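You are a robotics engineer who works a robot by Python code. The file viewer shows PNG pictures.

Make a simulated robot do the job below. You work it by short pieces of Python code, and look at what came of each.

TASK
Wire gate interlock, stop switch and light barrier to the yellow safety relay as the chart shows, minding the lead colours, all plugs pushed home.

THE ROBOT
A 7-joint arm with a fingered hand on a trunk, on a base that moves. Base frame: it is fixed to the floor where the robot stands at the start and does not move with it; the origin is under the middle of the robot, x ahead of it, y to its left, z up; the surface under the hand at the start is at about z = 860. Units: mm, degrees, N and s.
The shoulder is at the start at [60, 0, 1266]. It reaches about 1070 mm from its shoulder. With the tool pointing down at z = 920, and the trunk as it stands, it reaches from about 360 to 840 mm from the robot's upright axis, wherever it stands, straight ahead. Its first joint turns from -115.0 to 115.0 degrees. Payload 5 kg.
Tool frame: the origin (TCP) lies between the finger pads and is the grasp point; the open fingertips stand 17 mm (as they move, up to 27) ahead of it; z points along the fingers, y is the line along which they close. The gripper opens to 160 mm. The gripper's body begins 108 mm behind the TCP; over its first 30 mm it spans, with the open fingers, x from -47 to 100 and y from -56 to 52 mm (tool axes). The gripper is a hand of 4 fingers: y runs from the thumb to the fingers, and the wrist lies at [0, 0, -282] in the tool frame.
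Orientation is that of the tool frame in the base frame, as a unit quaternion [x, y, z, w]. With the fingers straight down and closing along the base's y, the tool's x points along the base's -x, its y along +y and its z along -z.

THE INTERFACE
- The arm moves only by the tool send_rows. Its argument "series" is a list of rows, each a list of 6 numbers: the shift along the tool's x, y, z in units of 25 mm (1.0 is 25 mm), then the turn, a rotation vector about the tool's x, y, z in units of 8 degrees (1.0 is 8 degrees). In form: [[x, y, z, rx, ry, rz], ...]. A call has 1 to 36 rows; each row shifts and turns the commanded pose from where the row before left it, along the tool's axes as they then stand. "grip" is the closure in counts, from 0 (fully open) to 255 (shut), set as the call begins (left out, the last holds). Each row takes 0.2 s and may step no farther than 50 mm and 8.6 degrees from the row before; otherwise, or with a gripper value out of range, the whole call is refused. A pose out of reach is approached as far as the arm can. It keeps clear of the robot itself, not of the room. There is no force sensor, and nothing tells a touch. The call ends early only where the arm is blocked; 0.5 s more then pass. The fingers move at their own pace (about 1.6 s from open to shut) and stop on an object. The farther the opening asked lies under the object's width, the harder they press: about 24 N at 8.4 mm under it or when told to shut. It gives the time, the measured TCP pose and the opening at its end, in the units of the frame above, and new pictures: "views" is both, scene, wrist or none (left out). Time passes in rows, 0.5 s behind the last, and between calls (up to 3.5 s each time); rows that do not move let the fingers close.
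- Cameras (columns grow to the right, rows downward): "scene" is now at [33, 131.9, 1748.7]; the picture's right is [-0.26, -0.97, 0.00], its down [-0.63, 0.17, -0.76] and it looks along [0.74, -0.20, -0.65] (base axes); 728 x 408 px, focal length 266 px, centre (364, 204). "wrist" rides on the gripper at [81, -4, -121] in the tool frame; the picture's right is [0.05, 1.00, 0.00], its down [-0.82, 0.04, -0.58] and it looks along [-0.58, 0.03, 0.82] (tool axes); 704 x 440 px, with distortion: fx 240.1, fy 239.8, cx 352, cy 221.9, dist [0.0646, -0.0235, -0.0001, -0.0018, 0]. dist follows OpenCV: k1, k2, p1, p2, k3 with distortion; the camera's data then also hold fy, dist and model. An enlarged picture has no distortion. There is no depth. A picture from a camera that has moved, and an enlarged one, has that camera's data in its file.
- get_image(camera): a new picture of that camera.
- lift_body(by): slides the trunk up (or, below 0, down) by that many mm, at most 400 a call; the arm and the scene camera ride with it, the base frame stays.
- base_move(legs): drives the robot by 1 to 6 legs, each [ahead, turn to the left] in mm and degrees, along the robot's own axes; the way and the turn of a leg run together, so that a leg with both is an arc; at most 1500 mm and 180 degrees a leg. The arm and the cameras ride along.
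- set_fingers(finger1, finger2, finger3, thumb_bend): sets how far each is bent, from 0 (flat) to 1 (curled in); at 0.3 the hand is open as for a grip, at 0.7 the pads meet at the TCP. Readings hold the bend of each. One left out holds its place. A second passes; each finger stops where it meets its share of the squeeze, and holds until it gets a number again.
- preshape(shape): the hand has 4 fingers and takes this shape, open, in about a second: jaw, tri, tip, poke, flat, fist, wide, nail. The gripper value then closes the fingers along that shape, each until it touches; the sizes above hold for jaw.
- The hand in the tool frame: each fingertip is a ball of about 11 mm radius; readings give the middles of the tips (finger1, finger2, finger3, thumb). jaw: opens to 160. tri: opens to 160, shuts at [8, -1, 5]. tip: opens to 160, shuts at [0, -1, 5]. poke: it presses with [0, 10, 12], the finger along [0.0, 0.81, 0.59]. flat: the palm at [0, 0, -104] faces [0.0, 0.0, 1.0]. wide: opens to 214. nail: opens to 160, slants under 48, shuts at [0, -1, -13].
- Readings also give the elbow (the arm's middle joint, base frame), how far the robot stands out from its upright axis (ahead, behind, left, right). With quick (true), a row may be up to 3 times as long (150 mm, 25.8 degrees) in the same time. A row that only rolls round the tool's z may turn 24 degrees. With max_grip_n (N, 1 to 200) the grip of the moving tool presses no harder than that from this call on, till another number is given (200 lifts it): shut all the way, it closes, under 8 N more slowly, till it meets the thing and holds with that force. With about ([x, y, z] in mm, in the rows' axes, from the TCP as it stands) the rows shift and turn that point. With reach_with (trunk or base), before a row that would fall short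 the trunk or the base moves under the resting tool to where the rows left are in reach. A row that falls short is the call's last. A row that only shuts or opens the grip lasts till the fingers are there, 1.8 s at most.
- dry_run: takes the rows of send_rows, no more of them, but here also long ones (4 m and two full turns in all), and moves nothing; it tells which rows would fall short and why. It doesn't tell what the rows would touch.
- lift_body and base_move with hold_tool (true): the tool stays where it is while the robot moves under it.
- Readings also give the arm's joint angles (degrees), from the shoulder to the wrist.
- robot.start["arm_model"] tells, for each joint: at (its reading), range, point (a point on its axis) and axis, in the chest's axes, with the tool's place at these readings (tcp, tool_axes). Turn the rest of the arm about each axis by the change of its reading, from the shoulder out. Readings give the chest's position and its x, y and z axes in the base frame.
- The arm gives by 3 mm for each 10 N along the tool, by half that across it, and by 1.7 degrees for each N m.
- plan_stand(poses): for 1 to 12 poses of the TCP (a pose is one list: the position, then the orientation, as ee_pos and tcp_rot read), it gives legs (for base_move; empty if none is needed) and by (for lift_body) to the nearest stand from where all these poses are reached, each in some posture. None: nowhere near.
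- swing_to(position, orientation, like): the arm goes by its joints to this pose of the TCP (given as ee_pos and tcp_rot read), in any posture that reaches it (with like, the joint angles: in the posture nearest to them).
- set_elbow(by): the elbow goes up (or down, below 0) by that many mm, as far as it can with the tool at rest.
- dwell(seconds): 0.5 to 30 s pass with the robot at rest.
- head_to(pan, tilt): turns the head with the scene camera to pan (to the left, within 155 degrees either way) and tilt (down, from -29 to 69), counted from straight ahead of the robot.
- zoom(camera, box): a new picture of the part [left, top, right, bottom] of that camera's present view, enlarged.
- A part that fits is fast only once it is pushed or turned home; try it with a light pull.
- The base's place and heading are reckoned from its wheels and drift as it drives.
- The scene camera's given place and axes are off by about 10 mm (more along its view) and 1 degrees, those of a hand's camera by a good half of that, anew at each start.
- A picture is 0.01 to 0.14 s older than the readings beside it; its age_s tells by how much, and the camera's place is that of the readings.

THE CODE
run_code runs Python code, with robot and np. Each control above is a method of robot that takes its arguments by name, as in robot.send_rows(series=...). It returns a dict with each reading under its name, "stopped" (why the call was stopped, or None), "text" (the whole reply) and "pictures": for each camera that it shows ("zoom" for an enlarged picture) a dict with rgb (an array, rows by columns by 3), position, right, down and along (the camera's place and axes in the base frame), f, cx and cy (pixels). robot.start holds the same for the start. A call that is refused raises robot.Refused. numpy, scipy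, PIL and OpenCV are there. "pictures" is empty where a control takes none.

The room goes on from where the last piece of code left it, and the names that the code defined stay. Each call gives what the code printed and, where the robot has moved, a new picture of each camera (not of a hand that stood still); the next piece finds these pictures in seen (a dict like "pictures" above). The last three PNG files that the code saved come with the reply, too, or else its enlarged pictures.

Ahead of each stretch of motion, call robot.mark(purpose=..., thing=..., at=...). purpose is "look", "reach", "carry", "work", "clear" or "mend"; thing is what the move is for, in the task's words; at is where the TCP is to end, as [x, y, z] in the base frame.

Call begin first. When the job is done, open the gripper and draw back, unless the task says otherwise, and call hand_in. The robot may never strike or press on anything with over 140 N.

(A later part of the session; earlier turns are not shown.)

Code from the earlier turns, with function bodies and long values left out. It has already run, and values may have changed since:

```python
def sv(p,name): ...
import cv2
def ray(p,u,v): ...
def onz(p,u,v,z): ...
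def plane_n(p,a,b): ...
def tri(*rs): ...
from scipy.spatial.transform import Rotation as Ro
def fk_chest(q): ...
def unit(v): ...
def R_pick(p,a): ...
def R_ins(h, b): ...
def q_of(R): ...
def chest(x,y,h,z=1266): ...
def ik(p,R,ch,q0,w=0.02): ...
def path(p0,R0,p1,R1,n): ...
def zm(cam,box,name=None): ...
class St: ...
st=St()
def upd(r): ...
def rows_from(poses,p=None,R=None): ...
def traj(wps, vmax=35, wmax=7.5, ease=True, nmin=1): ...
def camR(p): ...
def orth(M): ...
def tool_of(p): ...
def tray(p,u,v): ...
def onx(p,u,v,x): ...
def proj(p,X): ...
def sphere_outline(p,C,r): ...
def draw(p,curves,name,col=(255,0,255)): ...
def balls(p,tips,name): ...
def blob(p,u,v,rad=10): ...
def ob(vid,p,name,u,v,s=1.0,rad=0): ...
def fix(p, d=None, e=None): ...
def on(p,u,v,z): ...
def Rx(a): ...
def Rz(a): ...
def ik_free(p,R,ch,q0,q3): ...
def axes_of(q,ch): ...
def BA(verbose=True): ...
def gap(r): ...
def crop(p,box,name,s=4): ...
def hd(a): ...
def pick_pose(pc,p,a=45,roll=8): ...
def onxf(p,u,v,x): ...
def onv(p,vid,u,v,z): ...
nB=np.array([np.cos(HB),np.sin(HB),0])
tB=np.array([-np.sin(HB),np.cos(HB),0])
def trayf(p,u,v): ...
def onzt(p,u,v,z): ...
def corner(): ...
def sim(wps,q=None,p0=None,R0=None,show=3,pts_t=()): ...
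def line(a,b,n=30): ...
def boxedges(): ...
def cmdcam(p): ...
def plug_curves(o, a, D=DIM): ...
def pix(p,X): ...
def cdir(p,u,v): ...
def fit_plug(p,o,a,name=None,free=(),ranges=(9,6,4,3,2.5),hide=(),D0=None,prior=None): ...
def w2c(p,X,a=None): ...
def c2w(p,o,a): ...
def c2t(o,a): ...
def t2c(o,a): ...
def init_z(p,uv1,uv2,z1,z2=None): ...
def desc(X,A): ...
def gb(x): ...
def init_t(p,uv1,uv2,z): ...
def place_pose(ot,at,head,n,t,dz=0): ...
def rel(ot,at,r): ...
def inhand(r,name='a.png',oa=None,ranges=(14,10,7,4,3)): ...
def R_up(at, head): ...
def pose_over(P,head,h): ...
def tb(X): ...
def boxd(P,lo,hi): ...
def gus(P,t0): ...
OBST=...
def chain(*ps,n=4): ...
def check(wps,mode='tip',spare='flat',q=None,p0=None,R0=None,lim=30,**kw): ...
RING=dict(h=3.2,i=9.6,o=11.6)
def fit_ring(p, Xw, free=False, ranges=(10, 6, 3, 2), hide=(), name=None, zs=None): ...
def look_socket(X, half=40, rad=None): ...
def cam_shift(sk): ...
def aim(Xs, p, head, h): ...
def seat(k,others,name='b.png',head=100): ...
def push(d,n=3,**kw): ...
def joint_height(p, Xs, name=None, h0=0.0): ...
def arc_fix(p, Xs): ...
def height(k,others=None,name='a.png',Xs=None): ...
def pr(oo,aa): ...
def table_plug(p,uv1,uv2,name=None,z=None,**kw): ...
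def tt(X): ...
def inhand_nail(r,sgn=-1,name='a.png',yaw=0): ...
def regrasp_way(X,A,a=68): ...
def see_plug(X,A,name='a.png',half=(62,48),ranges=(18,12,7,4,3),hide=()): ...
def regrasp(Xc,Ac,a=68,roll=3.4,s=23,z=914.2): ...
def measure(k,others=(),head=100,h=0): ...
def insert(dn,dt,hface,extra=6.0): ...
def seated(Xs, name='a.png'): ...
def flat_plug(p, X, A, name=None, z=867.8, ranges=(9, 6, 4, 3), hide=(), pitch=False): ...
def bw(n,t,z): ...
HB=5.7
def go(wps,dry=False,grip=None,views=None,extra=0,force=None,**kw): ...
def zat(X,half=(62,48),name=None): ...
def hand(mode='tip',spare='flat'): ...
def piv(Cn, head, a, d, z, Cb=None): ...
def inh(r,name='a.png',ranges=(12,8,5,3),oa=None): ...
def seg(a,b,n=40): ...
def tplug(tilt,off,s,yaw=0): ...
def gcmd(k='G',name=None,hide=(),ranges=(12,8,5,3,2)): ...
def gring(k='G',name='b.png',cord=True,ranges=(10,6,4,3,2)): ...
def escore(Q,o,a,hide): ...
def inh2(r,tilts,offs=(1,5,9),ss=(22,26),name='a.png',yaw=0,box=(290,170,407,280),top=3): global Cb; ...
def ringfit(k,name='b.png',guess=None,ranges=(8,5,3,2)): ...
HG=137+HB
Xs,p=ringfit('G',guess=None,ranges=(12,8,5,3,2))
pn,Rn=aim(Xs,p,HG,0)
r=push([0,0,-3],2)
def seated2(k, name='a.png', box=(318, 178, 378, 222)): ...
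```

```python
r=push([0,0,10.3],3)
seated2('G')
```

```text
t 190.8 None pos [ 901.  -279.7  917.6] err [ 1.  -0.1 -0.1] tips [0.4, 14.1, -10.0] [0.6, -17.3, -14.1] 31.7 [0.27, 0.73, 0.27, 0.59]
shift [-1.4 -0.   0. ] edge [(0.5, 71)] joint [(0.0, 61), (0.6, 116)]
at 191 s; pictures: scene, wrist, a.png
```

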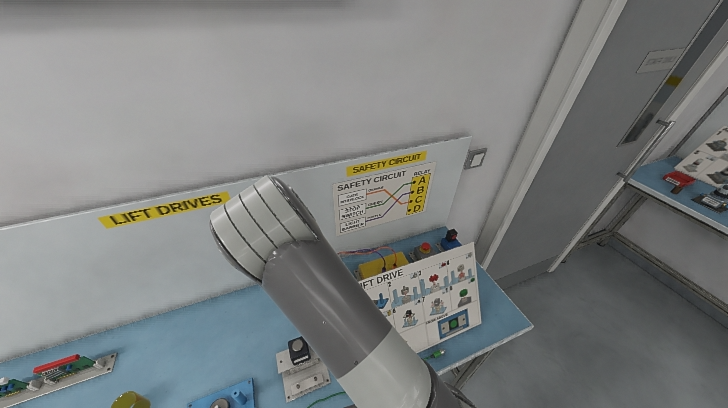

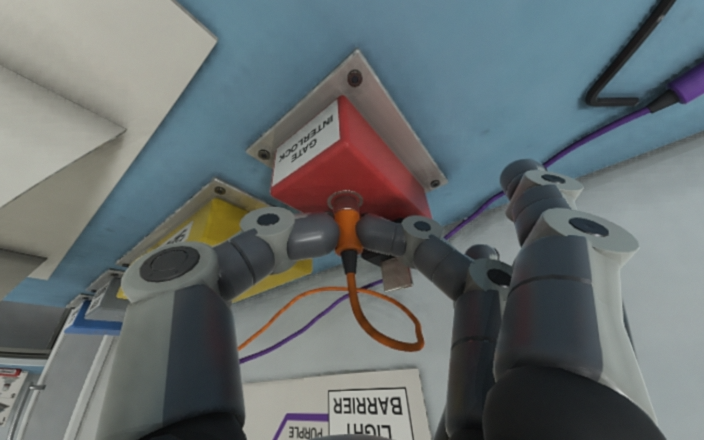

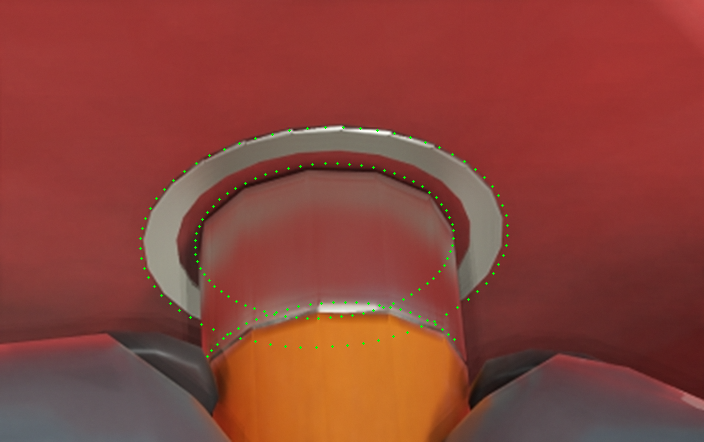

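```python
Rg=R_pick(hd(100),0)
wps=[(st.cp+[0,0,-1.5]+22*hd(HG)+[0,0,10],st.cR),(st.cp+70*hd(HG-12)+[0,0,75],st.cR),([730,-85,1040],R_pick(hd(118),0)),([595,-15,975],Rg)]
robot.mark(purpose='clear',thing='orange plug in the gate interlock',at=[float(x) for x in wps[1][0]])
r=push([0,0,-1.5],1,grip=217)
r=robot.send_rows(series=[[0.]*6]);upd(r);print(r['fingertips'],gap(r))
check(wps,'nail','flat',lim=40)
go(wps,dry=True);
```

```text
t 191.5 None pos [ 902.5 -280.5  916.8] err [ 2.5 -0.9  0.6] tips [0.0, 16.5, -10.4] [-0.7, -19.2, -14.3] 35.9 [0.27, 0.72, 0.27, 0.57]
[[29.9, 123.2, -13.0], [0.5, 23.2, -11.3], [-29.7, 123.4, -13.7], [-1.0, -25.0, -14.2]] 48.3
16 rows; ik err 0.0 q end [-65.  24.  -5. 134.  -1.  26.  37.] min|q6| 0.0 {'board': (23, 0, [0.0, 0.0, -225.0]), 'gate': (17, 0, [0.0, -26.0, -14.0]), 'gatehead': (26, 0, [0.0, 30.0, -15.0]), 'gatekey': (38, 0, [0.0, 38.0, -17.0])}
16 every row is in reach
fingertips at the last pose, as now bent (base frame): [[713.0, 36.0, 989.0], [620.0, -11.0, 987.0], [725.0, -23.0, 990.0], [573.0, -19.0, 990.0]]
at 192 s; pictures: scene, wrist
```

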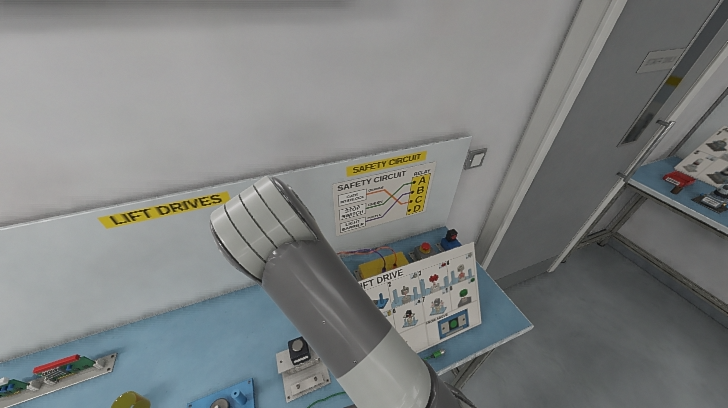

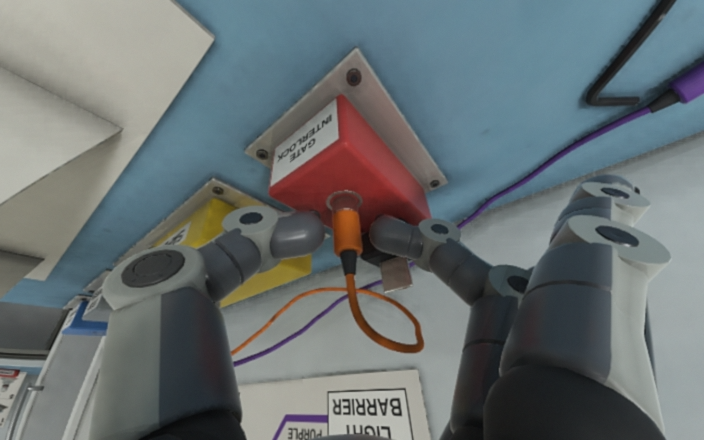

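```python
Zb=zm('scene',[150,330,350,408],'a.png')
Zc=zm('scene',[380,310,520,400],'b.png')
P0=robot.start['pictures']['scene'];u,v=proj(P0,[620,30,870])[0];print(u,v)
crop(P0,(int(u-70),int(v-50),int(u+110),int(v+45)),'c.png',4)
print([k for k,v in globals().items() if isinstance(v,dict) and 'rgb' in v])
```

```text
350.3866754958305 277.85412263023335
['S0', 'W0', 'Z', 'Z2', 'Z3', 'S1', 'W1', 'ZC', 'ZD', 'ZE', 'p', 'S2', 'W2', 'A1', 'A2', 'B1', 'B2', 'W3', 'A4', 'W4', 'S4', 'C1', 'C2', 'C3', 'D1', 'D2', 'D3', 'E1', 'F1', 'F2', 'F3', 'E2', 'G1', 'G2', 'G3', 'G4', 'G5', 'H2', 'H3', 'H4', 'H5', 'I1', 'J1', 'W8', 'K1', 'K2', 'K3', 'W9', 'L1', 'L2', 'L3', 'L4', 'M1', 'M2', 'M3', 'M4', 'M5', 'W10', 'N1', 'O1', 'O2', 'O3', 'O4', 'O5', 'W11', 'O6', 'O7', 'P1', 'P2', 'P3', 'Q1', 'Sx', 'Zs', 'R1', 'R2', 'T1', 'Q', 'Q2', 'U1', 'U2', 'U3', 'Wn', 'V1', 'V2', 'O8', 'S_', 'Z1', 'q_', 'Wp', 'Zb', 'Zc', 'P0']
at 192 s; pictures: a.png, b.png, c.png
```

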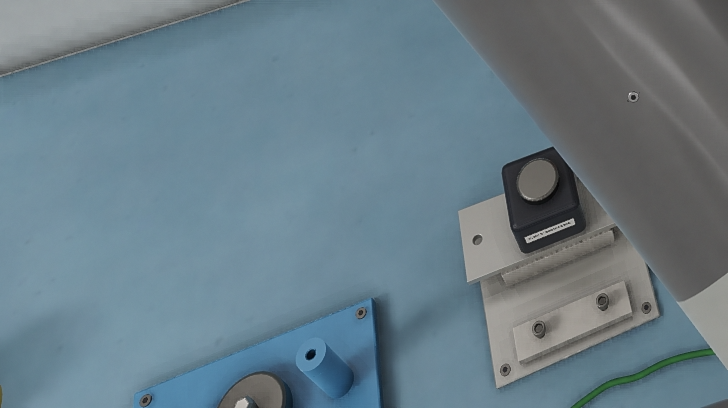

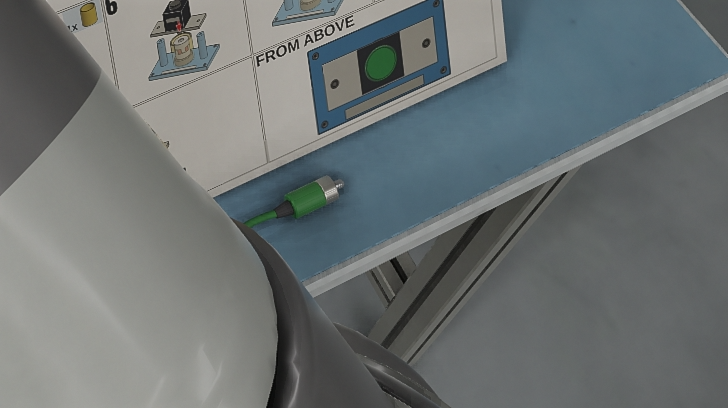

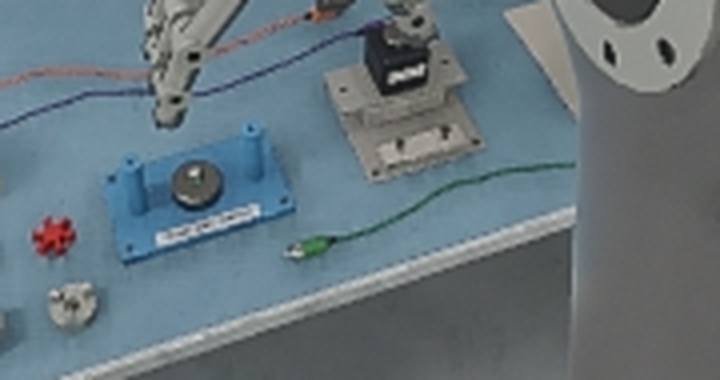

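```python
u0,v0=int(350.39-70),int(277.85-50)
def s0(u,v,z): return gb(onz(P0,u0+(u+.5)/4-.5,v0+(v+.5)/4-.5,z))
for nm,(u,v,z) in dict(pin=(287,254,868),relief=(338,238,868),plateFR=(295,208,870),plateFL=(122,258,870),postR=(254,172,870),postRtop=(253,128,925),motorFL=(371,180,864),motorFR=(484,146,864),edge1=(300,297,860),edge2=(560,208,860),cord1=(400,215,863),cord2=(450,187,863),cord3=(560,165,863),red=(53,236,868),hub=(72,300,875)).items(): print(nm,s0(u,v,z))
print()
for nm,(u,v,z) in dict(plateBR=(373,299,870),postR=(338,383,870),motorFL=(496,388,864),motorFR=(660,314,864),topBL=(459,211,896),topFL=(467,282,896),cord=(590,396,863),cord2=(710,352,863)).items(): print(nm,gb(onz(Zb,u,v,z)))
print()
for nm,(u,v,z) in dict(pin=(341,185,868),relief=(277,213,868),card1=(215,194,861),card2=(507,60,861),edge1=(305,286,860),edge2=(727,80,860),right1=(680,0,860),right2=(727,55,860)).items(): print(nm,gb(onz(Zc,u,v,z)))
```

```text
pin [-296.7  347.7  868. ]
relief [-297.6  297.6  868. ]
plateFR [-253.9  325.2  870. ]
plateFL [-248.4  491.5  870. ]
postR [-200.5  349.8  870. ]
postRtop [-190.5  344.8  925. ]
motorFL [-246.   243.3  864. ]
motorFR [-248.3  120.3  864. ]
edge1 [-337.2  349.1  860. ]
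edge2 [-337.7   82.6  860. ]
cord1 [-292.2  231.9  863. ]
cord2 [-280.2  173.3  863. ]
cord3 [-295.4   59.   863. ]
red [-201.6  547.4  868. ]
hub [-277.1  541.6  875. ]

plateBR [-153.3  323.9  870. ]
postR [-200.7  352.6  870. ]
motorFL [-246.7  244.6  864. ]
motorFR [-247.2  116.7  864. ]
topBL [-125.   247.8  896. ]
topFL [-179.5  249.5  896. ]
cord [-277.9  180.6  863. ]
cord2 [-285.7   88.5  863. ]

pin [-300.9 -233.4  868. ]
relief [-299.4 -183.1  868. ]
card1 [-271.4 -152.9  861. ]
card2 [-273.1 -402.   861. ]
edge1 [-341.6 -178.5  860. ]
edge2 [-345.8 -542.   860. ]
right1 [-286.  -558.9  860. ]
right2 [-332.  -557.3  860. ]
at 192 s; pictures: none, as the robot has not moved
```

```python
Rg=R_pick(hd(76+HB),0);pgh=bw(-297,319,965)
wps=[(st.cp+22*hd(HG)+[0,0,10],st.cR),(st.cp+70*hd(HG-12)+[0,0,75],st.cR),([735,-75,1035],R_pick(hd(112),0)),(bw(-280,305,1000),R_pick(hd(80+HB),0)),(pgh,Rg)]
check(wps,'nail','flat',lim=40)
robot.mark(purpose='reach',thing='left plug of the green lead',at=[float(pgh[0]),float(pgh[1]),861.])
r=go(wps,grip=214)
Z1=zat(bw(-297,325,868),(70,50),'a.png')
Z2=zat(bw(-215,290,875),(130,85),'b.png')
```

```text
17 rows; ik err 0.0 q end [-72.  26.  -7. 132.   2.  26.  58.] min|q6| 0.0 {'board': (24, 0, [0.0, 0.0, -225.0]), 'gate': (17, 0, [0.0, -26.0, -14.0]), 'gatehead': (27, 0, [0.0, 30.0, -15.0]), 'gatekey': (39, 0, [0.0, 38.0, -17.0])}
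t 196.3 pos [572.8   8.3 965. ] err [ 1.4 -1.   0. ] rot err [ 0.07 -0.09 -0.21] q [-67.1  25.7  -2.3 132.3  -3.9  25.4  63.2] 
 bend [0.02, 0.69, 0.02, 0.54] tips [[29.9, 123.2, -13.0], [0.5, 23.2, -11.3], [-29.7, 123.4, -13.7], [0.3, -26.7, -14.5]] gap 50.0 elbow [486.3, -152.6, 1595.0]
at 196 s; pictures: scene, wrist, a.png, b.png
```

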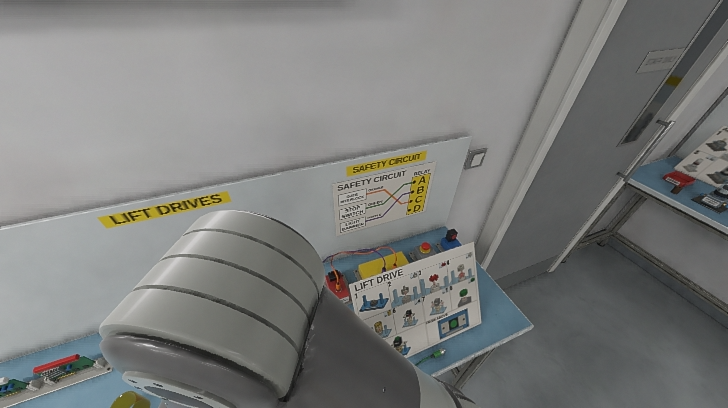

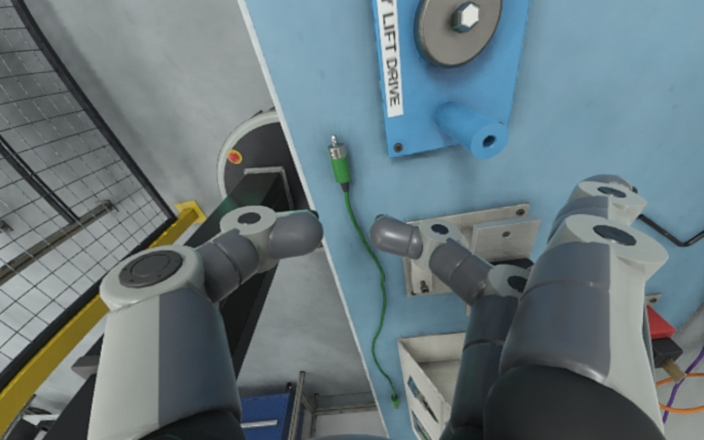

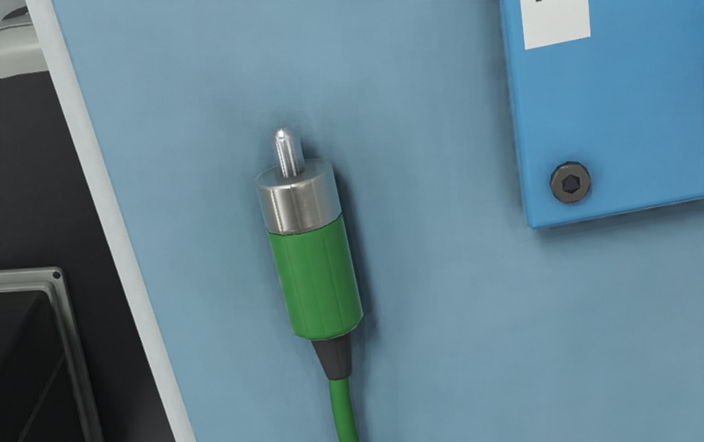

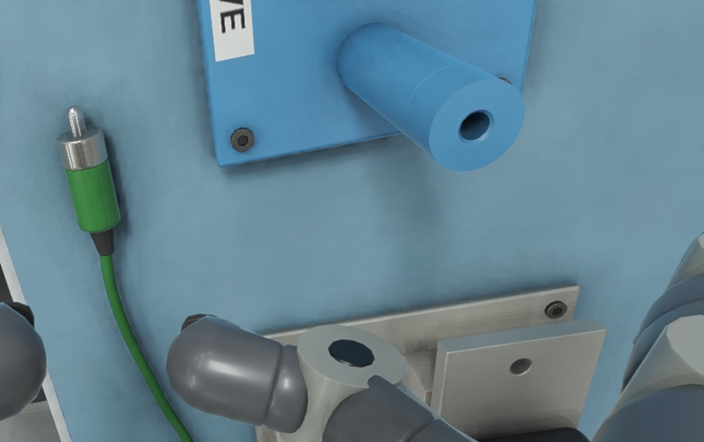

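```python
o,a=init_z(Z1,(283,135),(340,378),867.8);X0,A0=c2w(Z1,o,a)
XG,AG=flat_plug(Z1,X0,A0,'a.png',ranges=(12,8,5,3))
f2=fix(Z2)
print('plate corner',[gb(on(Z2,218,166,z)) for z in (866,870,874)],'edge',gb(on(Z2,400,135,870)))
X,*e=tri(ray(f2,476,125),ray(Zb,311,355)) if isinstance(tri(ray(f2,476,125),ray(Zb,311,355)),tuple) else (tri(ray(f2,476,125),ray(Zb,311,355)),);print('post top',gb(X),e)
print('post base',gb(on(Z2,375,62,870)),[ (z,gb(on(Z2,476,125,z)),np.linalg.norm(on(Z2,430,128,z)-on(Z2,523,122,z)).round(1)) for z in (920,930,940)])
print('motor base BL',gb(on(Z2,578,287,864)),'top plate FL',gb(on(Z2,447,352,896)),'BL',gb(on(Z2,605,329,896)),'under FL',gb(on(Z2,438,342,890)))
print('bench edge',gb(on(Z1,95,140,860)),gb(on(Z1,180,400,860)))
W_=seen['wrist']
pts=[(345,192),(350,215),(365,243),(380,270),(384,295),(380,325),(374,350),(380,367),(390,380),(394,394)]
C=np.array([onz(W_,u,v,863) if W_.get('dist') is None else ray(fix(W_),u,v)[0]+ray(fix(W_),u,v)[1]*(863-ray(fix(W_),u,v)[0][2])/ray(fix(W_),u,v)[1][2] for u,v in pts]);print([gb(c)[:2].tolist() for c in C],np.linalg.norm(np.diff(C,axis=0),axis=1).sum())
tp,Rt=tool_of(Z1);print((tp-st.cp).round(1))
```

```text
face [560.5  25.6 867.8] head 95.5 up 0.0 rms 0.64 face [-306.3  336.3  867.8] pinch [-306.4  314.3  867.8]
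plate corner [array([-261.2,  315.2,  866. ]), array([-261.6,  316.7,  870. ]), array([-261.9,  318.3,  874. ])] edge [-200.5  315.7  870. ]
post top [-210.8  346.5  951.7] [[4.7, 4.7]]
post base [-209.5  340.9  870. ] [(920, array([-200.4,  334.1,  920. ]), np.float64(23.3)), (930, array([-205.3,  338. ,  930. ]), np.float64(21.8)), (940, array([-210.3,  342. ,  940. ]), np.float64(20.4))]
motor base BL [-124.8  237.1  864. ] top plate FL [-188.9  240.8  896. ] BL [-134.4  240.5  896. ] under FL [-189.7  241.2  890. ]
bench edge [-345.2  347.9  860. ] [-345.4  287.1  860. ]
[[-308.6, 287.2], [-309.1, 258.8], [-299.4, 216.6], [-287.7, 168.6], [-288.5, 118.8], [-303.1, 49.3], [-322.5, -20.8], [-319.9, -80.7], [-307.2, -134.9], [-305.6, -198.6]] 494.02813122888335
[-0.7 -0.2 -0.8]
at 196 s; pictures: a.png
```

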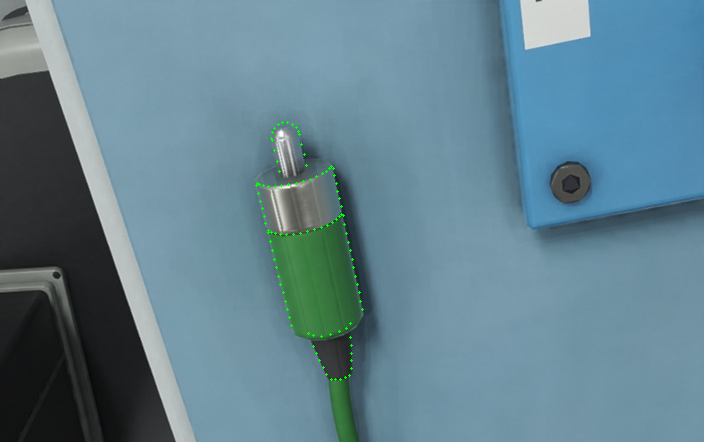

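```python
def cyl(P,c,r,z1): return np.hypot(np.maximum(np.hypot(P[:,0]-c[0],P[:,1]-c[1])-r,0),np.maximum(P[:,2]-z1,0))+np.minimum(np.maximum(np.hypot(P[:,0]-c[0],P[:,1]-c[1])-r,P[:,2]-z1),0)
OBST['post']=lambda P:cyl(P,(-209.5,341.5),10.3,941)
OBST['post2']=lambda P:cyl(P,(-209.5,462),10.3,941)
OBST['blue']=lambda P:boxd(P,[-262,316,860],[-160,487,870])
OBST['motor']=lambda P:np.minimum.reduce([boxd(P,[-189,103,889],[-133,241,896]),boxd(P,[-256,108,860],[-124,237,864]),boxd(P,[-238,125,860],[-212,222,880]),boxd(P,[-182,130,860],[-172,218,890]),boxd(P,[-185,145,890],[-135,197,961])])
def spare(b):
    F=np.array([[45,-105],[84,-66],[109,-35],[124,-14.]]);B=np.array([[45,-105],[73,-57],[88,-20],[94,5.]]);K=F+(B-F)*b
    return np.array(sum([chain(*[[x,k[0],k[1],r_] for k,r_ in zip(K,(14,14,13,11.5))],n=6) for x in (-30,30)],[]))
def clr(p,R,b,keys,mode='nail'):
    H=np.vstack([spare(b),hand(mode,'flat')[-24:]]);P=tb(p+H[:,:3]@R.T);return {k:round(float((OBST[k](P)-H[:,3]).min()),1) for k in keys}
for rho,a_,ro in ((19,0,4),(16,6,5),(14,8,6),(17,6,4),(18,4,4)):
    R=R_pick(hd(90-rho+HB),a_)@Rx(-ro);c=XG-22*AG;pg=c-R@np.array([0,-1.5,-13])+[0,0,7.2]
    print(rho,a_,ro,pg[2].round(1),'flat',clr(pg,R,0,('post','blue','motor','table')),'shut',clr(pg,R,.5,('post','blue','motor','table')),'descent',min(clr(pg+[0,0,h]-R[:,1]*min(h*.35,7),R,0,('motor',))['motor'] for h in range(0,50,3)))
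```

```text
19 0 4 862.1 flat {'post': 2.9, 'blue': 8.5, 'motor': -0.8, 'table': 2.3} shut {'post': 3.2, 'blue': -1.2, 'motor': 5.0, 'table': 2.3} descent -0.8
16 6 5 862.3 flat {'post': 4.6, 'blue': 8.0, 'motor': 0.5, 'table': 1.9} shut {'post': 3.3, 'blue': -1.5, 'motor': 8.6, 'table': 1.5} descent 0.3
14 8 6 862.4 flat {'post': 3.4, 'blue': 7.8, 'motor': 2.2, 'table': 1.4} shut {'post': 1.6, 'blue': 0.7, 'motor': 12.0, 'table': 1.4} descent 2.2
17 6 4 862.2 flat {'post': 6.0, 'blue': 8.0, 'motor': 0.9, 'table': 2.3} shut {'post': 4.8, 'blue': -2.3, 'motor': 6.5, 'table': -0.4} descent 0.2
18 4 4 862.2 flat {'post': 5.6, 'blue': 8.4, 'motor': 0.0, 'table': 2.3} shut {'post': 4.8, 'blue': -1.8, 'motor': 5.3, 'table': 0.6} descent -0.4
at 196 s; pictures: none, as the robot has not moved
```

```python
tp,Rt=tool_of(Z1);off=tp-st.cp;off[2]=0
Rg=R_pick(hd(90-15.5+HB),7)@Rx(-5);c=XG-21.5*AG
yh=unit(Rg[:,1]*[1,1,0])
pg=c-Rg@np.array([0,-1.5,-13])+[0,0,6.8]-6*yh
for b in (0,.5): print(clr(pg,Rg,b,('post','blue','motor','table')))
print(min(clr(pg+[0,0,h]-yh*min(h*.2,4),Rg,0,('motor',))['motor'] for h in range(0,50,3)),pg.round(1))
pg=pg-off
r=go([(pg+[0,0,42]-4*yh,Rg)],grip=206,vmax=20,wmax=4)
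Z1=zat(XG-18*AG,(70,50))
X3,A3=flat_plug(Z1,XG,AG,'a.png',ranges=(14,9,6,4,3));tp,Rt=tool_of(Z1);print('plug by command',gb(st.cp+st.cR@Rt.T@(X3-tp)),'was',gb(XG-off))
```

```text
{'post': 3.7, 'blue': 9.3, 'motor': 6.0, 'table': 1.5}
{'post': 1.9, 'blue': -2.1, 'motor': 11.1, 'table': 0.6}
5.7 [559.5   6.4 861.9]
t 198.0 pos [558.5   8.  905.5] err [2.2 0.7 1.6] rot err [ 0.11 -0.11 -0.15] q [-76.1  33.3  -6.7 138.4   3.2   0.7  75.9] 
 bend [0.02, 0.67, 0.02, 0.52] tips [[29.9, 123.2, -13.0], [0.0, 25.7, -10.5], [-29.7, 123.4, -13.7], [-0.6, -28.0, -14.6]] gap 53.9 elbow [466.6, -107.0, 1566.0]
face [561.9  25.4 867.8] head 95.7 up 0.0 rms 0.55 face [-304.9  336.   867.8] pinch [-304.9  314.   867.8]
plug by command [-306.1  334.5  866. ] was [-305.5  336.4  867.8]
at 198 s; pictures: scene, wrist, a.png
```

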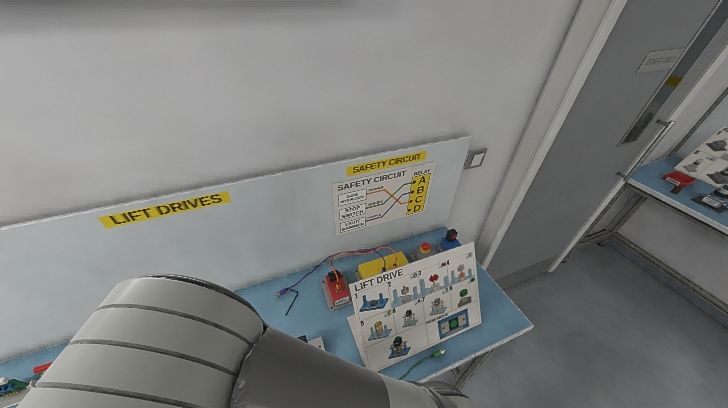

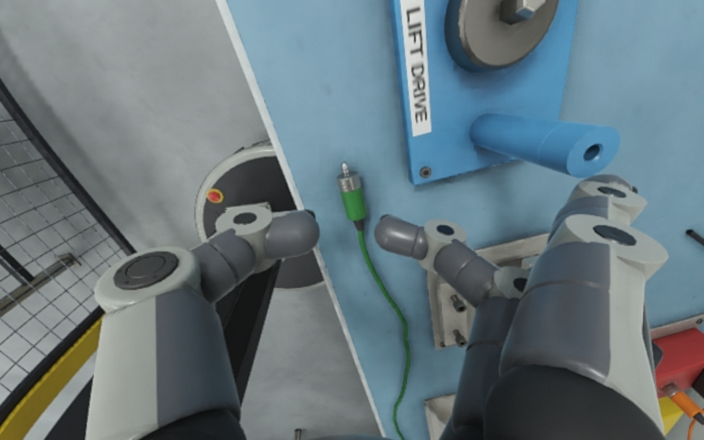

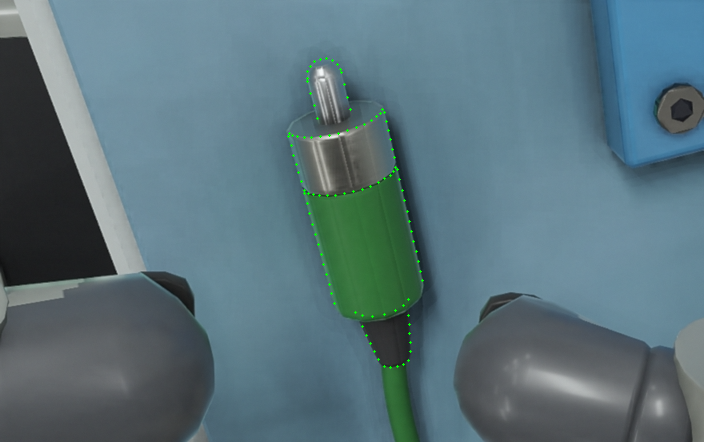

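```python
Z4=zm('wrist',[540,105,660,195],'b.png')
u,v,n=blob(Z4,*proj(fix(Z4),bw(-209.5,341.5,940))[0],45);print(u,v)
X,e=tri(ray(fix(Z2),476,125),ray(fix(Z4),u,v));print(gb(X),e)
```

```text
301.4920534011443 235.58931977113795
[-212.2  343.5  944. ] [0.0, 0.0]
at 198 s; pictures: b.png
```

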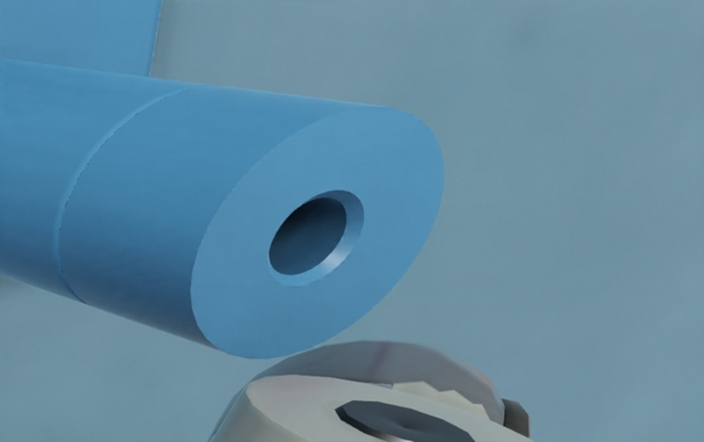

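```python
pg2=pg-0.3*nB-1.0*tB+[0,0,-0.4]
r=go([(pg2+[0,0,15]-2*yh,Rg),(pg2,Rg)],vmax=10)
Z1=zat(XG-18*AG,(70,50))
X3,A3=flat_plug(Z1,XG,AG,'a.png',ranges=(14,9,6,4,3))
o,a=w2c(Z1,X3,A3);ot,at=c2t(o,a);print(rel(ot,at,r))
```

```text
t 199.6 pos [562.8   5.3 862.4] err [ 2.8 -0.3  0.9] rot err [ 0.11 -0.11 -0.15] q [-73.6  40.7  -5.  136.4   4.8  -5.8  76.7] 
 bend [0.02, 0.67, 0.02, 0.52] tips [[29.9, 123.2, -13.0], [0.0, 25.7, -10.5], [-29.7, 123.4, -13.7], [-0.6, -28.0, -14.6]] gap 53.9 elbow [491.9, -72.9, 1528.4]
face [560.7  27.3 867.8] head 95.7 up 0.0 rms 0.72 face [-305.9  338.   867.8] pinch [-305.8  316.   867.8]
pinch s -20.8 off [-0.3 -3.3 -6.6] tilt 84.2 yaw -16.2
at 200 s; pictures: scene, wrist, a.png
```

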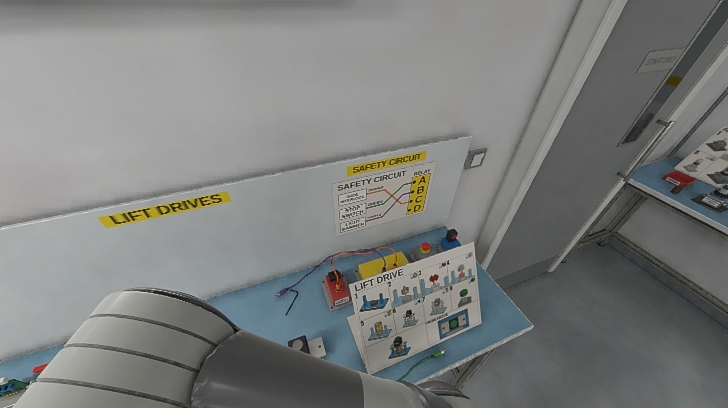

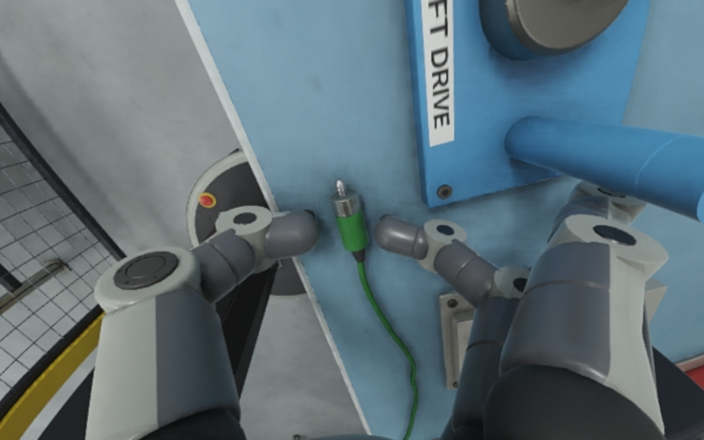

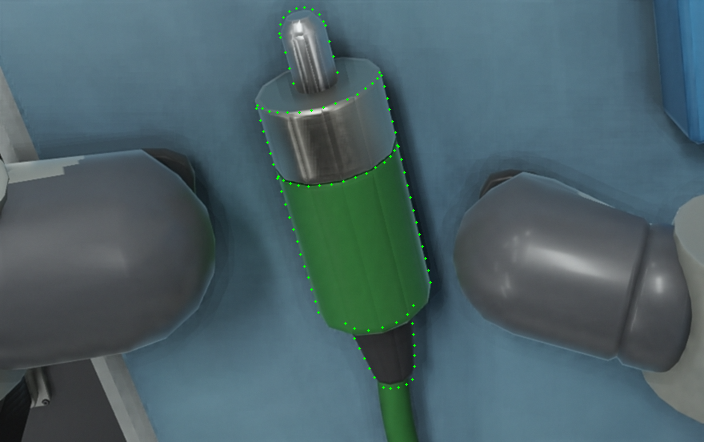

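```python
r=robot.send_rows(series=[[0.]*6],grip=255,max_grip_n=5);upd(r);print(r['time_s'],r['fingertips'],gap(r))
if gap(r)>37:
    r=robot.send_rows(series=[[0.]*6]*2);upd(r);print(r['time_s'],r['fingertips'],gap(r))
if 27<gap(r)<38:
    robot.mark(purpose='carry',thing='green plug, to relay socket A',at=[float(x) for x in st.cp+[0,0,96]])
    r=push(np.array([0,0,96])-6*yh-4*tB,9)
    inh2(r,(84,90),offs=(7,10),ss=(21,),yaw=-8)
```

```text
201.1 [[29.1, 114.3, -6.6], [0.8, 13.4, -11.6], [-30.2, 115.4, -8.1], [0.3, -18.5, -13.8]] 32.0
t 203.3 None pos [557.7   2.1 958.8] err [ 3.2 -0.6  1.3] tips [0.7, 13.4, -10.6] [0.0, -18.1, -14.2] 31.7 [0.22, 0.73, 0.23, 0.58]
24.2 pinch s -18.6 off [ 1.2 -0.1 -9.6] tilt 82.8 yaw -0.7
24.0 pinch s -18.6 off [ 1.3 -0.2 -9.6] tilt 82.3 yaw -1.1
12.4 pinch s -16.0 off [  2.5  -1.2 -16.5] tilt 80.8 yaw -9.5
face [17.62 -2.45 -0.5 ] pinch s -18.6 off [ 1.2 -0.1 -9.6] tilt 82.9 yaw -0.7 rms 0.69
at 203 s; pictures: scene, wrist, a.png
```

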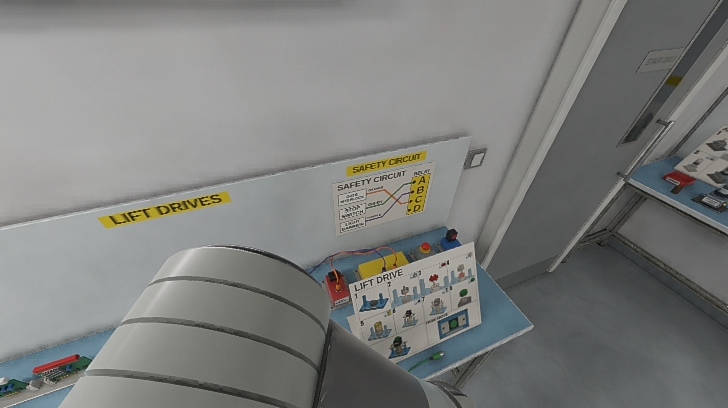

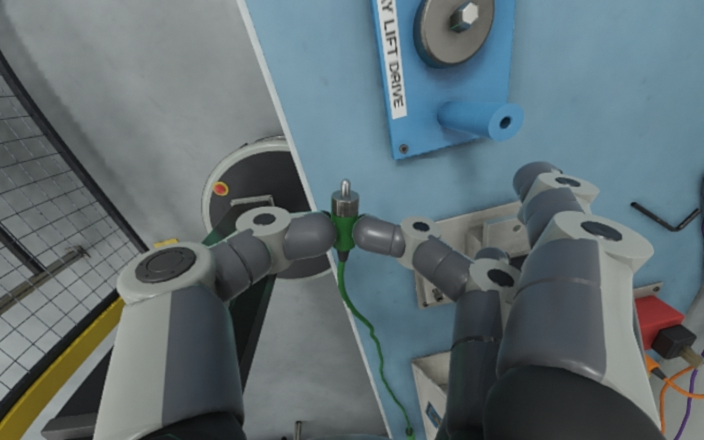

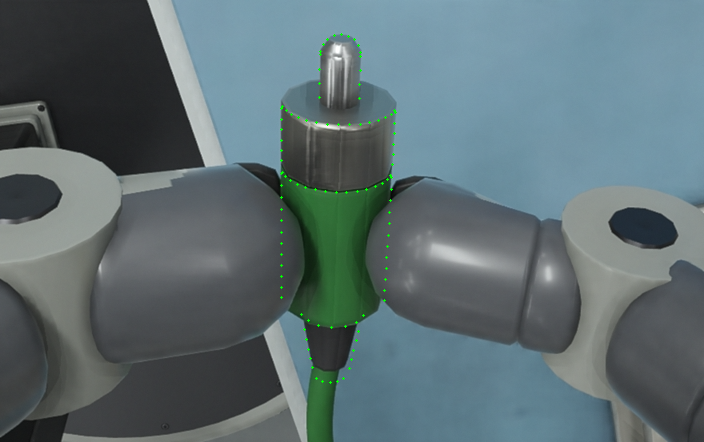

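```python
def W(n,t,z,h,a): return bw(n,t,z),R_pick(hd(h+HB),a)
up1=[W(-303,285,1130,82,22),W(-297,255,1330,94,52)]
up2=[W(-295,250,1470,98,70)]
up3=[W(-280,265,1550,98,72),W(-160,340,1560,96,72),W(-50,405,1510,95,70),W(-45,410,1450,95,68)]
dn=[W(-45,385,1400,98,62),W(-45,300,1320,110,35),W(-45,190,1200,160,5),W(-42,70,1080,215,0),W(-40,-35,985,245,0)]
def dry(wps):
    rows=rows_from(wps);print(robot.dry_run(series=rows)['text'])
dry(up1+up2+up3+dn)
q=sim(up1+up2+up3+dn,show=6)
check(up1+up2+up3+dn,'held','both',lim=45);
```

```text
would fall short: row 1, 2, 3, 4, 5 (row 1: joint 4 at its end (1 is at the shoulder); short by 33.0 mm and 4.0 degrees; another posture of the arm reaches the last pose; with reach_with the robot looks for a place from which the rows are in reach)
fingertips at the last pose, as now bent (base frame): [[759.0, -312.0, 984.0], [852.0, -313.0, 996.0], [780.0, -256.0, 984.0], [881.0, -324.0, 999.0]]
0 [-76.  20.  -8. 142.   1.  10.  70.] 0.0 wrist [ 528.  -37. 1252.] elbow [ 449. -176. 1614.] []
1 [-69.  13.  -3. 144.   3.  13.  63.] 2.4 wrist [ 537.  -55. 1284.] elbow [ 450. -222. 1632.] []
2 [-66.   7.  -3. 144.   9.  19.  50.] 10.4 wrist [ 551.  -67. 1317.] elbow [ 439. -260. 1643.] []
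3 [-72.   1. -13. 144.  13.  25.  39.] 15.0 wrist [ 562.  -82. 1350.] elbow [ 423. -297. 1650.] []
4 [-82.  -5. -26. 144.  10.  31.  35.] 16.3 wrist [ 572. -102. 1381.] elbow [ 415. -342. 1653.] []
5 [-93. -14. -38. 144.   3.  35.  36.] 16.8 wrist [ 581. -125. 1410.] elbow [ 424. -398. 1648.] []
6 [-46. -15.  -1. 144.  23.  45.   6.] 18.4 wrist [ 592. -153. 1432.] elbow [ 355. -383. 1648.] []
7 [-37. -15.  -0. 144.  32.  52. -13.] 29.8 wrist [ 616. -182. 1432.] elbow [ 348. -375. 1648.] []
8 [-30. -15.  -0. 142.  34.  63. -26.] 41.8 wrist [ 641. -207. 1444.] elbow [ 344. -368. 1648.] []
9 [-24. -15.  -0. 140.  33.  73. -37.] 49.2 wrist [ 661. -232. 1456.] elbow [ 341. -362. 1648.] []
10 [-19. -15.  -0. 138.  32.  84. -45.] 52.9 wrist [ 676. -254. 1470.] elbow [ 339. -357. 1648.] []
11 [-15. -15.  -0. 135.  31.  93. -51.] 55.0 wrist [ 688. -270. 1484.] elbow [ 338. -353. 1648.] []
12 [-12. -15.  -0. 133.  29. 101. -55.] 56.8 wrist [ 698. -283. 1501.] elbow [ 337. -350. 1648.] []
13 [-10. -15.  -0. 130.  28. 109. -59.] 57.5 wrist [ 706. -293. 1518.] elbow [ 337. -348. 1648.] []
14 [ -8. -15.  -0. 127.  27. 116. -62.] 57.0 wrist [ 713. -302. 1535.] elbow [ 337. -346. 1648.] []
15 [ -8. -15.  -0. 124.  27. 121. -62.] 57.8 wrist [ 720. -304. 1561.] elbow [ 337. -345. 1648.] []
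16 [ -9. -15.  -0. 117.  26. 124. -56.] 58.2 wrist [ 727. -297. 1607.] elbow [ 337. -347. 1648.] []
17 [-10. -15.  -0. 113.  28. 123. -52.] 52.7 wrist [ 727. -288. 1633.] elbow [ 337. -348. 1648.] []
18 [-12. -15.  -0. 112.  32. 118. -47.] 40.8 wrist [ 726. -277. 1639.] elbow [ 337. -350. 1648.] []
19 [-15. -15.  -0. 111.  37. 110. -41.] 19.3 wrist [ 722. -262. 1644.] elbow [ 338. -353. 1648.] []
24 [-18.   7.   7.  92.  44.  90. -31.] 0.0 wrist [ 842. -155. 1625.] elbow [ 479. -310. 1644.] []
30 [-19.  15.   6.  93.  27.  88. -38.] 0.0 wrist [ 886. -142. 1540.] elbow [ 531. -293. 1627.] []
36 [-21.  19.   6.  91.  -7.  92. -56.] 0.0 wrist [ 897. -117. 1526.] elbow [ 549. -282. 1618.] []
42 [-20.  17.   8. 104. -21.  74. -81.] 0.0 wrist [ 857. -120. 1457.] elbow [ 539. -285. 1623.] []
48 [  -7.   20.   12.  116.  -19.   52. -124.] 0.0 wrist [ 850. -214. 1361.] elbow [ 565. -316. 1615.] []
53 [   8.   30.   15.  119.  -23.   37. -156.] 0.0 wrist [ 862. -318. 1267.] elbow [ 625. -369. 1579.] []
54 rows; ik err 58.2 q end [   8.   30.   15.  119.  -23.   37. -156.] min|q6| 10.0 {'board': (11, 51, [30.0, 71.0, -79.0]), 'gusset': (35, 53, [30.0, 73.0, -57.0]), 'post': (31, 0, [30.0, 94.0, 5.0])}
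at 203 s; pictures: scene, wrist
```

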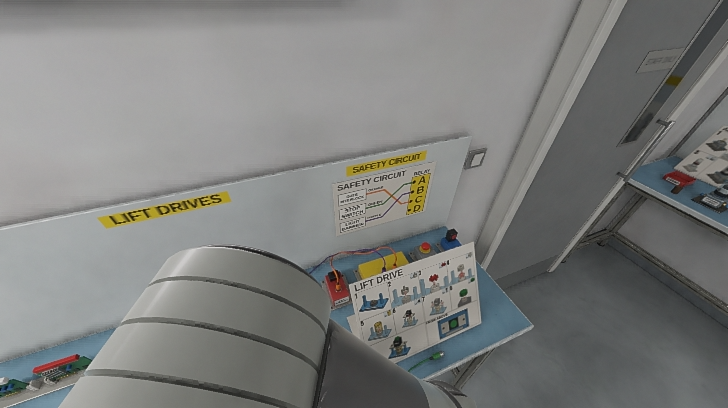

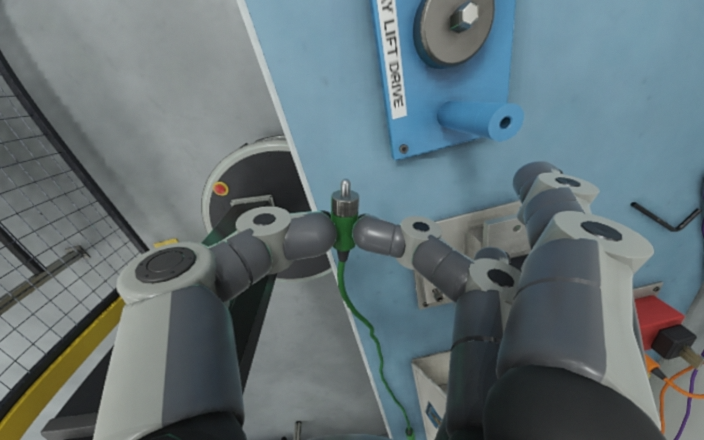

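```python
up1=[W(-303,365,1090,92,10),W(-299,415,1250,108,30),W(-297,425,1390,118,48)]
up2=[W(-296,425,1480,120,58)]
up3=[W(-275,420,1555,118,62),W(-160,415,1565,108,66),W(-45,415,1515,98,68),W(-30,415,1450,95,66)]
dn=[W(-30,390,1400,98,60),W(-32,300,1310,110,40),W(-38,190,1180,135,18),W(-46,90,1040,155,10),W(-52,40,950,160,8)]
dry(up1+up2+up3+dn)
q=sim(up1+up2+up3+dn,show=4)
check(up1+up2+up3+dn,'held','both',lim=45);
```

```text
every row is in reach
fingertips at the last pose, as now bent (base frame): [[841.0, -139.0, 954.0], [850.0, -232.0, 961.0], [898.0, -155.0, 945.0], [842.0, -262.0, 964.0]]
0 [-77.  21.  -8. 140.   0.  13.  69.] 0.0 wrist [ 530.  -23. 1252.] elbow [ 449. -168. 1610.] []
4 [-65.   8.  -0. 130.   2.  39.  35.] 0.0 wrist [ 570.    4. 1377.] elbow [ 439. -257. 1643.] []
8 [-61.  -2.  -3. 123.  17.  54.   1.] 0.0 wrist [ 610.  -19. 1480.] elbow [ 414. -316. 1652.] []
12 [-59.  -5. -10. 114.  25.  78. -25.] 0.0 wrist [ 667.  -54. 1565.] elbow [ 407. -338. 1653.] []
16 [-57.  -6. -14. 102.  28.  98. -32.] 0.0 wrist [ 704.  -83. 1650.] elbow [ 406. -344. 1653.] []
20 [-52.   1. -20.  90.  33. 104. -32.] 0.0 wrist [ 774. -112. 1684.] elbow [ 436. -314. 1651.] []
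24 [-46.  14. -24.  83.  42. 101. -34.] 0.0 wrist [ 870. -122. 1636.] elbow [ 500. -262. 1632.] []
28 [-45.  17. -25.  92.  43.  94. -41.] 0.0 wrist [ 886. -128. 1545.] elbow [ 518. -248. 1623.] []
32 [-42.  21. -26.  89.  17. 101. -52.] 0.0 wrist [ 915. -146. 1526.] elbow [ 541. -240. 1612.] []
36 [-41.  24. -25.  95.   3.  92. -68.] 0.0 wrist [ 916. -150. 1468.] elbow [ 554. -231. 1604.] []
40 [-39.  27. -25. 105.   2.  73. -82.] 0.0 wrist [ 900. -186. 1373.] elbow [ 574. -227. 1593.] []
44 [-31.  35. -21. 113.  10.  52. -95.] 0.0 wrist [ 884. -238. 1262.] elbow [ 625. -227. 1560.] []
46 [-28.  38. -20. 114.  13.  46. -98.] 0.0 wrist [ 881. -254. 1229.] elbow [ 645. -231. 1545.] []
47 rows; ik err 0.0 q end [-28.  38. -20. 114.  13.  46. -98.] min|q6| 13.0 {'board': (43, 46, [85.0, -4.0, -122.0]), 'post': (26, 0, [30.0, 94.0, 5.0])}
at 203 s; pictures: scene, wrist
```

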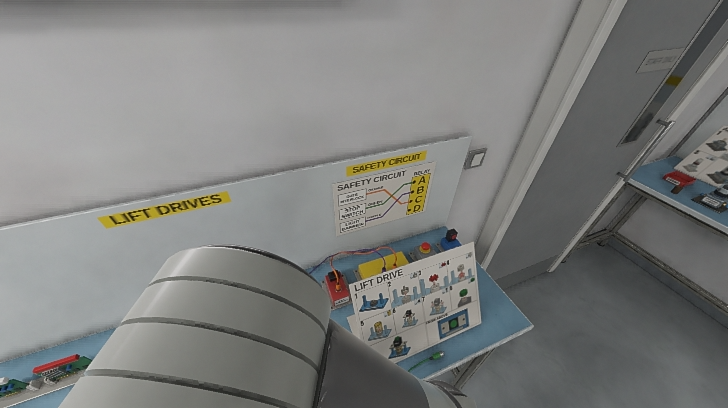

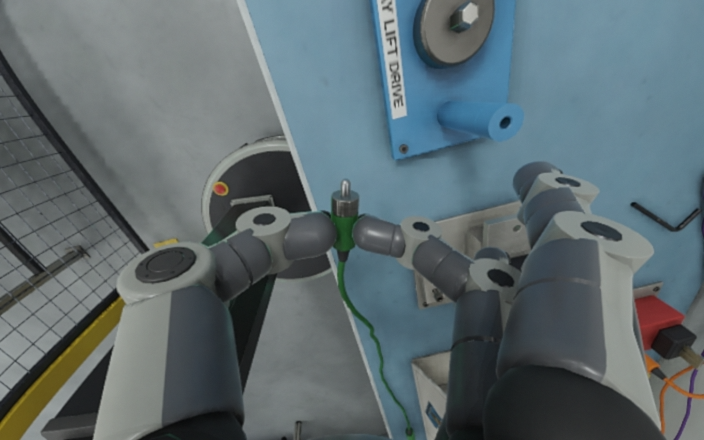

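```python
def timed(wps,vf,wmax=7):
    # path through the waypoints, with a step length vf(position) for each row
    D=traj(wps,vmax=1.0,wmax=0.25,ease=False);out=[];p0,R0=st.cp,st.cR
    for i,(p,R) in enumerate(D):
        v=vf(p)*(0.5 if not out else 1)
        if np.linalg.norm(p-p0)>=v or np.degrees(Ro.from_matrix(R0.T@R).magnitude())>=wmax or i==len(D)-1: out.append((p,R));p0,R0=p,R
    return out
def run(poses,**kw):
    rows=rows_from(poses)
    for i in range(0,len(rows),36):
        r=robot.send_rows(series=rows[i:i+36],**(kw if i==0 else {}));upd(r)
        if r['stopped']: print('STOPPED',r['stopped']);break
    st.cp,st.cR=np.array(poses[-1][0]),poses[-1][1]
    print(len(rows),'rows t',r['time_s'],'pos',st.p,'err',(st.p-st.cp).round(1),'q',st.q,'gap',gap(r));return r
ps=timed(up1+[W(-296,425,1462,120,56)],lambda p:np.interp(p[2],[1150,1280,1380,1430],[32,20,11,7]))
print(len(ps))
robot.mark(purpose='carry',thing='green lead, lifted out from in front of the card',at=[float(x) for x in ps[-1][0]])
r=run(ps,grip=255,max_grip_n=8)
```

```text
29
29 rows t 209.5 pos [ 563.6  114.5 1463.1] err [ 1.7 -0.4  1.1] q [-48.9  -4.8  -5.8 105.4  28.2  94.8 -34.2] gap 31.7
at 210 s; pictures: scene, wrist
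```

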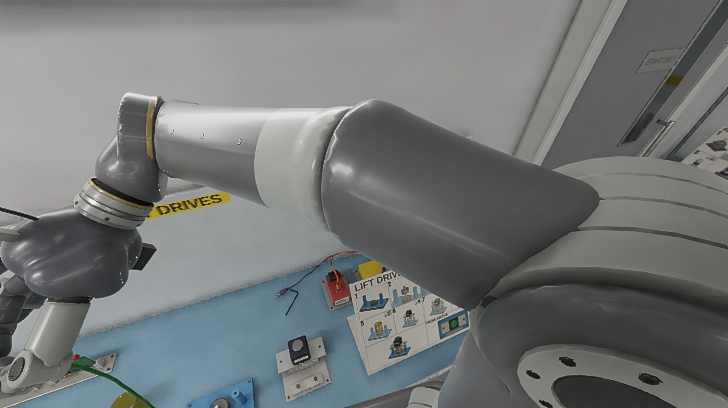

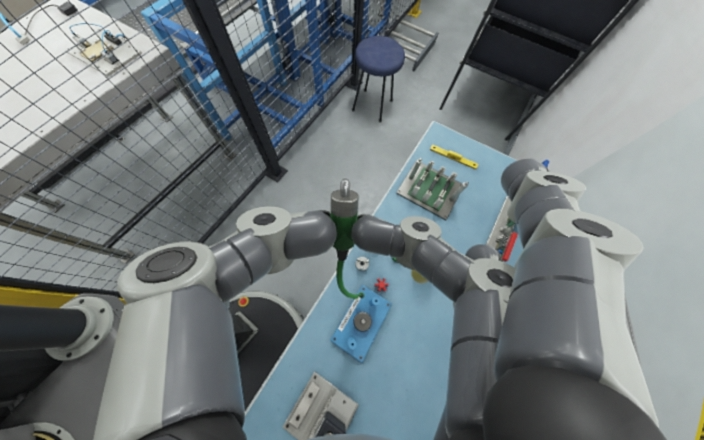

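```python
Z1=zm('wrist',[305,250,405,345],'a.png')
u,v=proj(fix(Z1),st.cp*[1,1,0]+[0,0,900])[0];print(u,v)
Z2=zm('wrist',[285,165,402,275],'b.png')
```

```text
285.7285175524568 213.6868307052036
at 215 s; pictures: a.png, b.png
```

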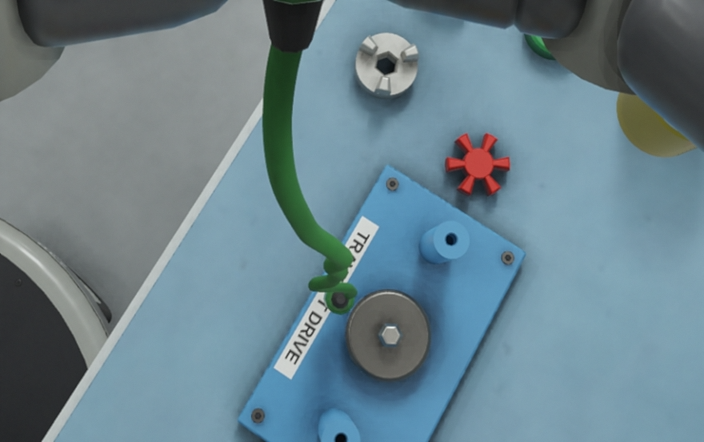

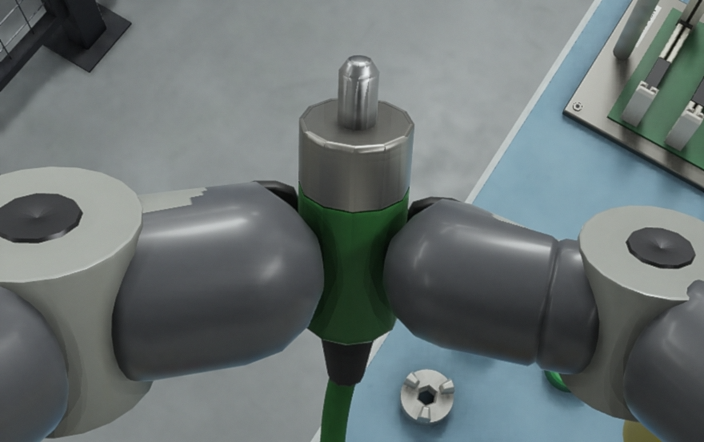

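```python
Z1=zm('wrist',[335,295,375,333],'a.png');print(Z1['f'],fix(Z1)['position'],gb(fix(Z1)['position']))
Z2=zm('wrist',[335,295,375,333],'b.png')
```

```text
2852.9 [ 593.39319145   70.75187796 1595.08611907] [-269.1  378.  1595.1]
at 219 s; pictures: a.png, b.png
```

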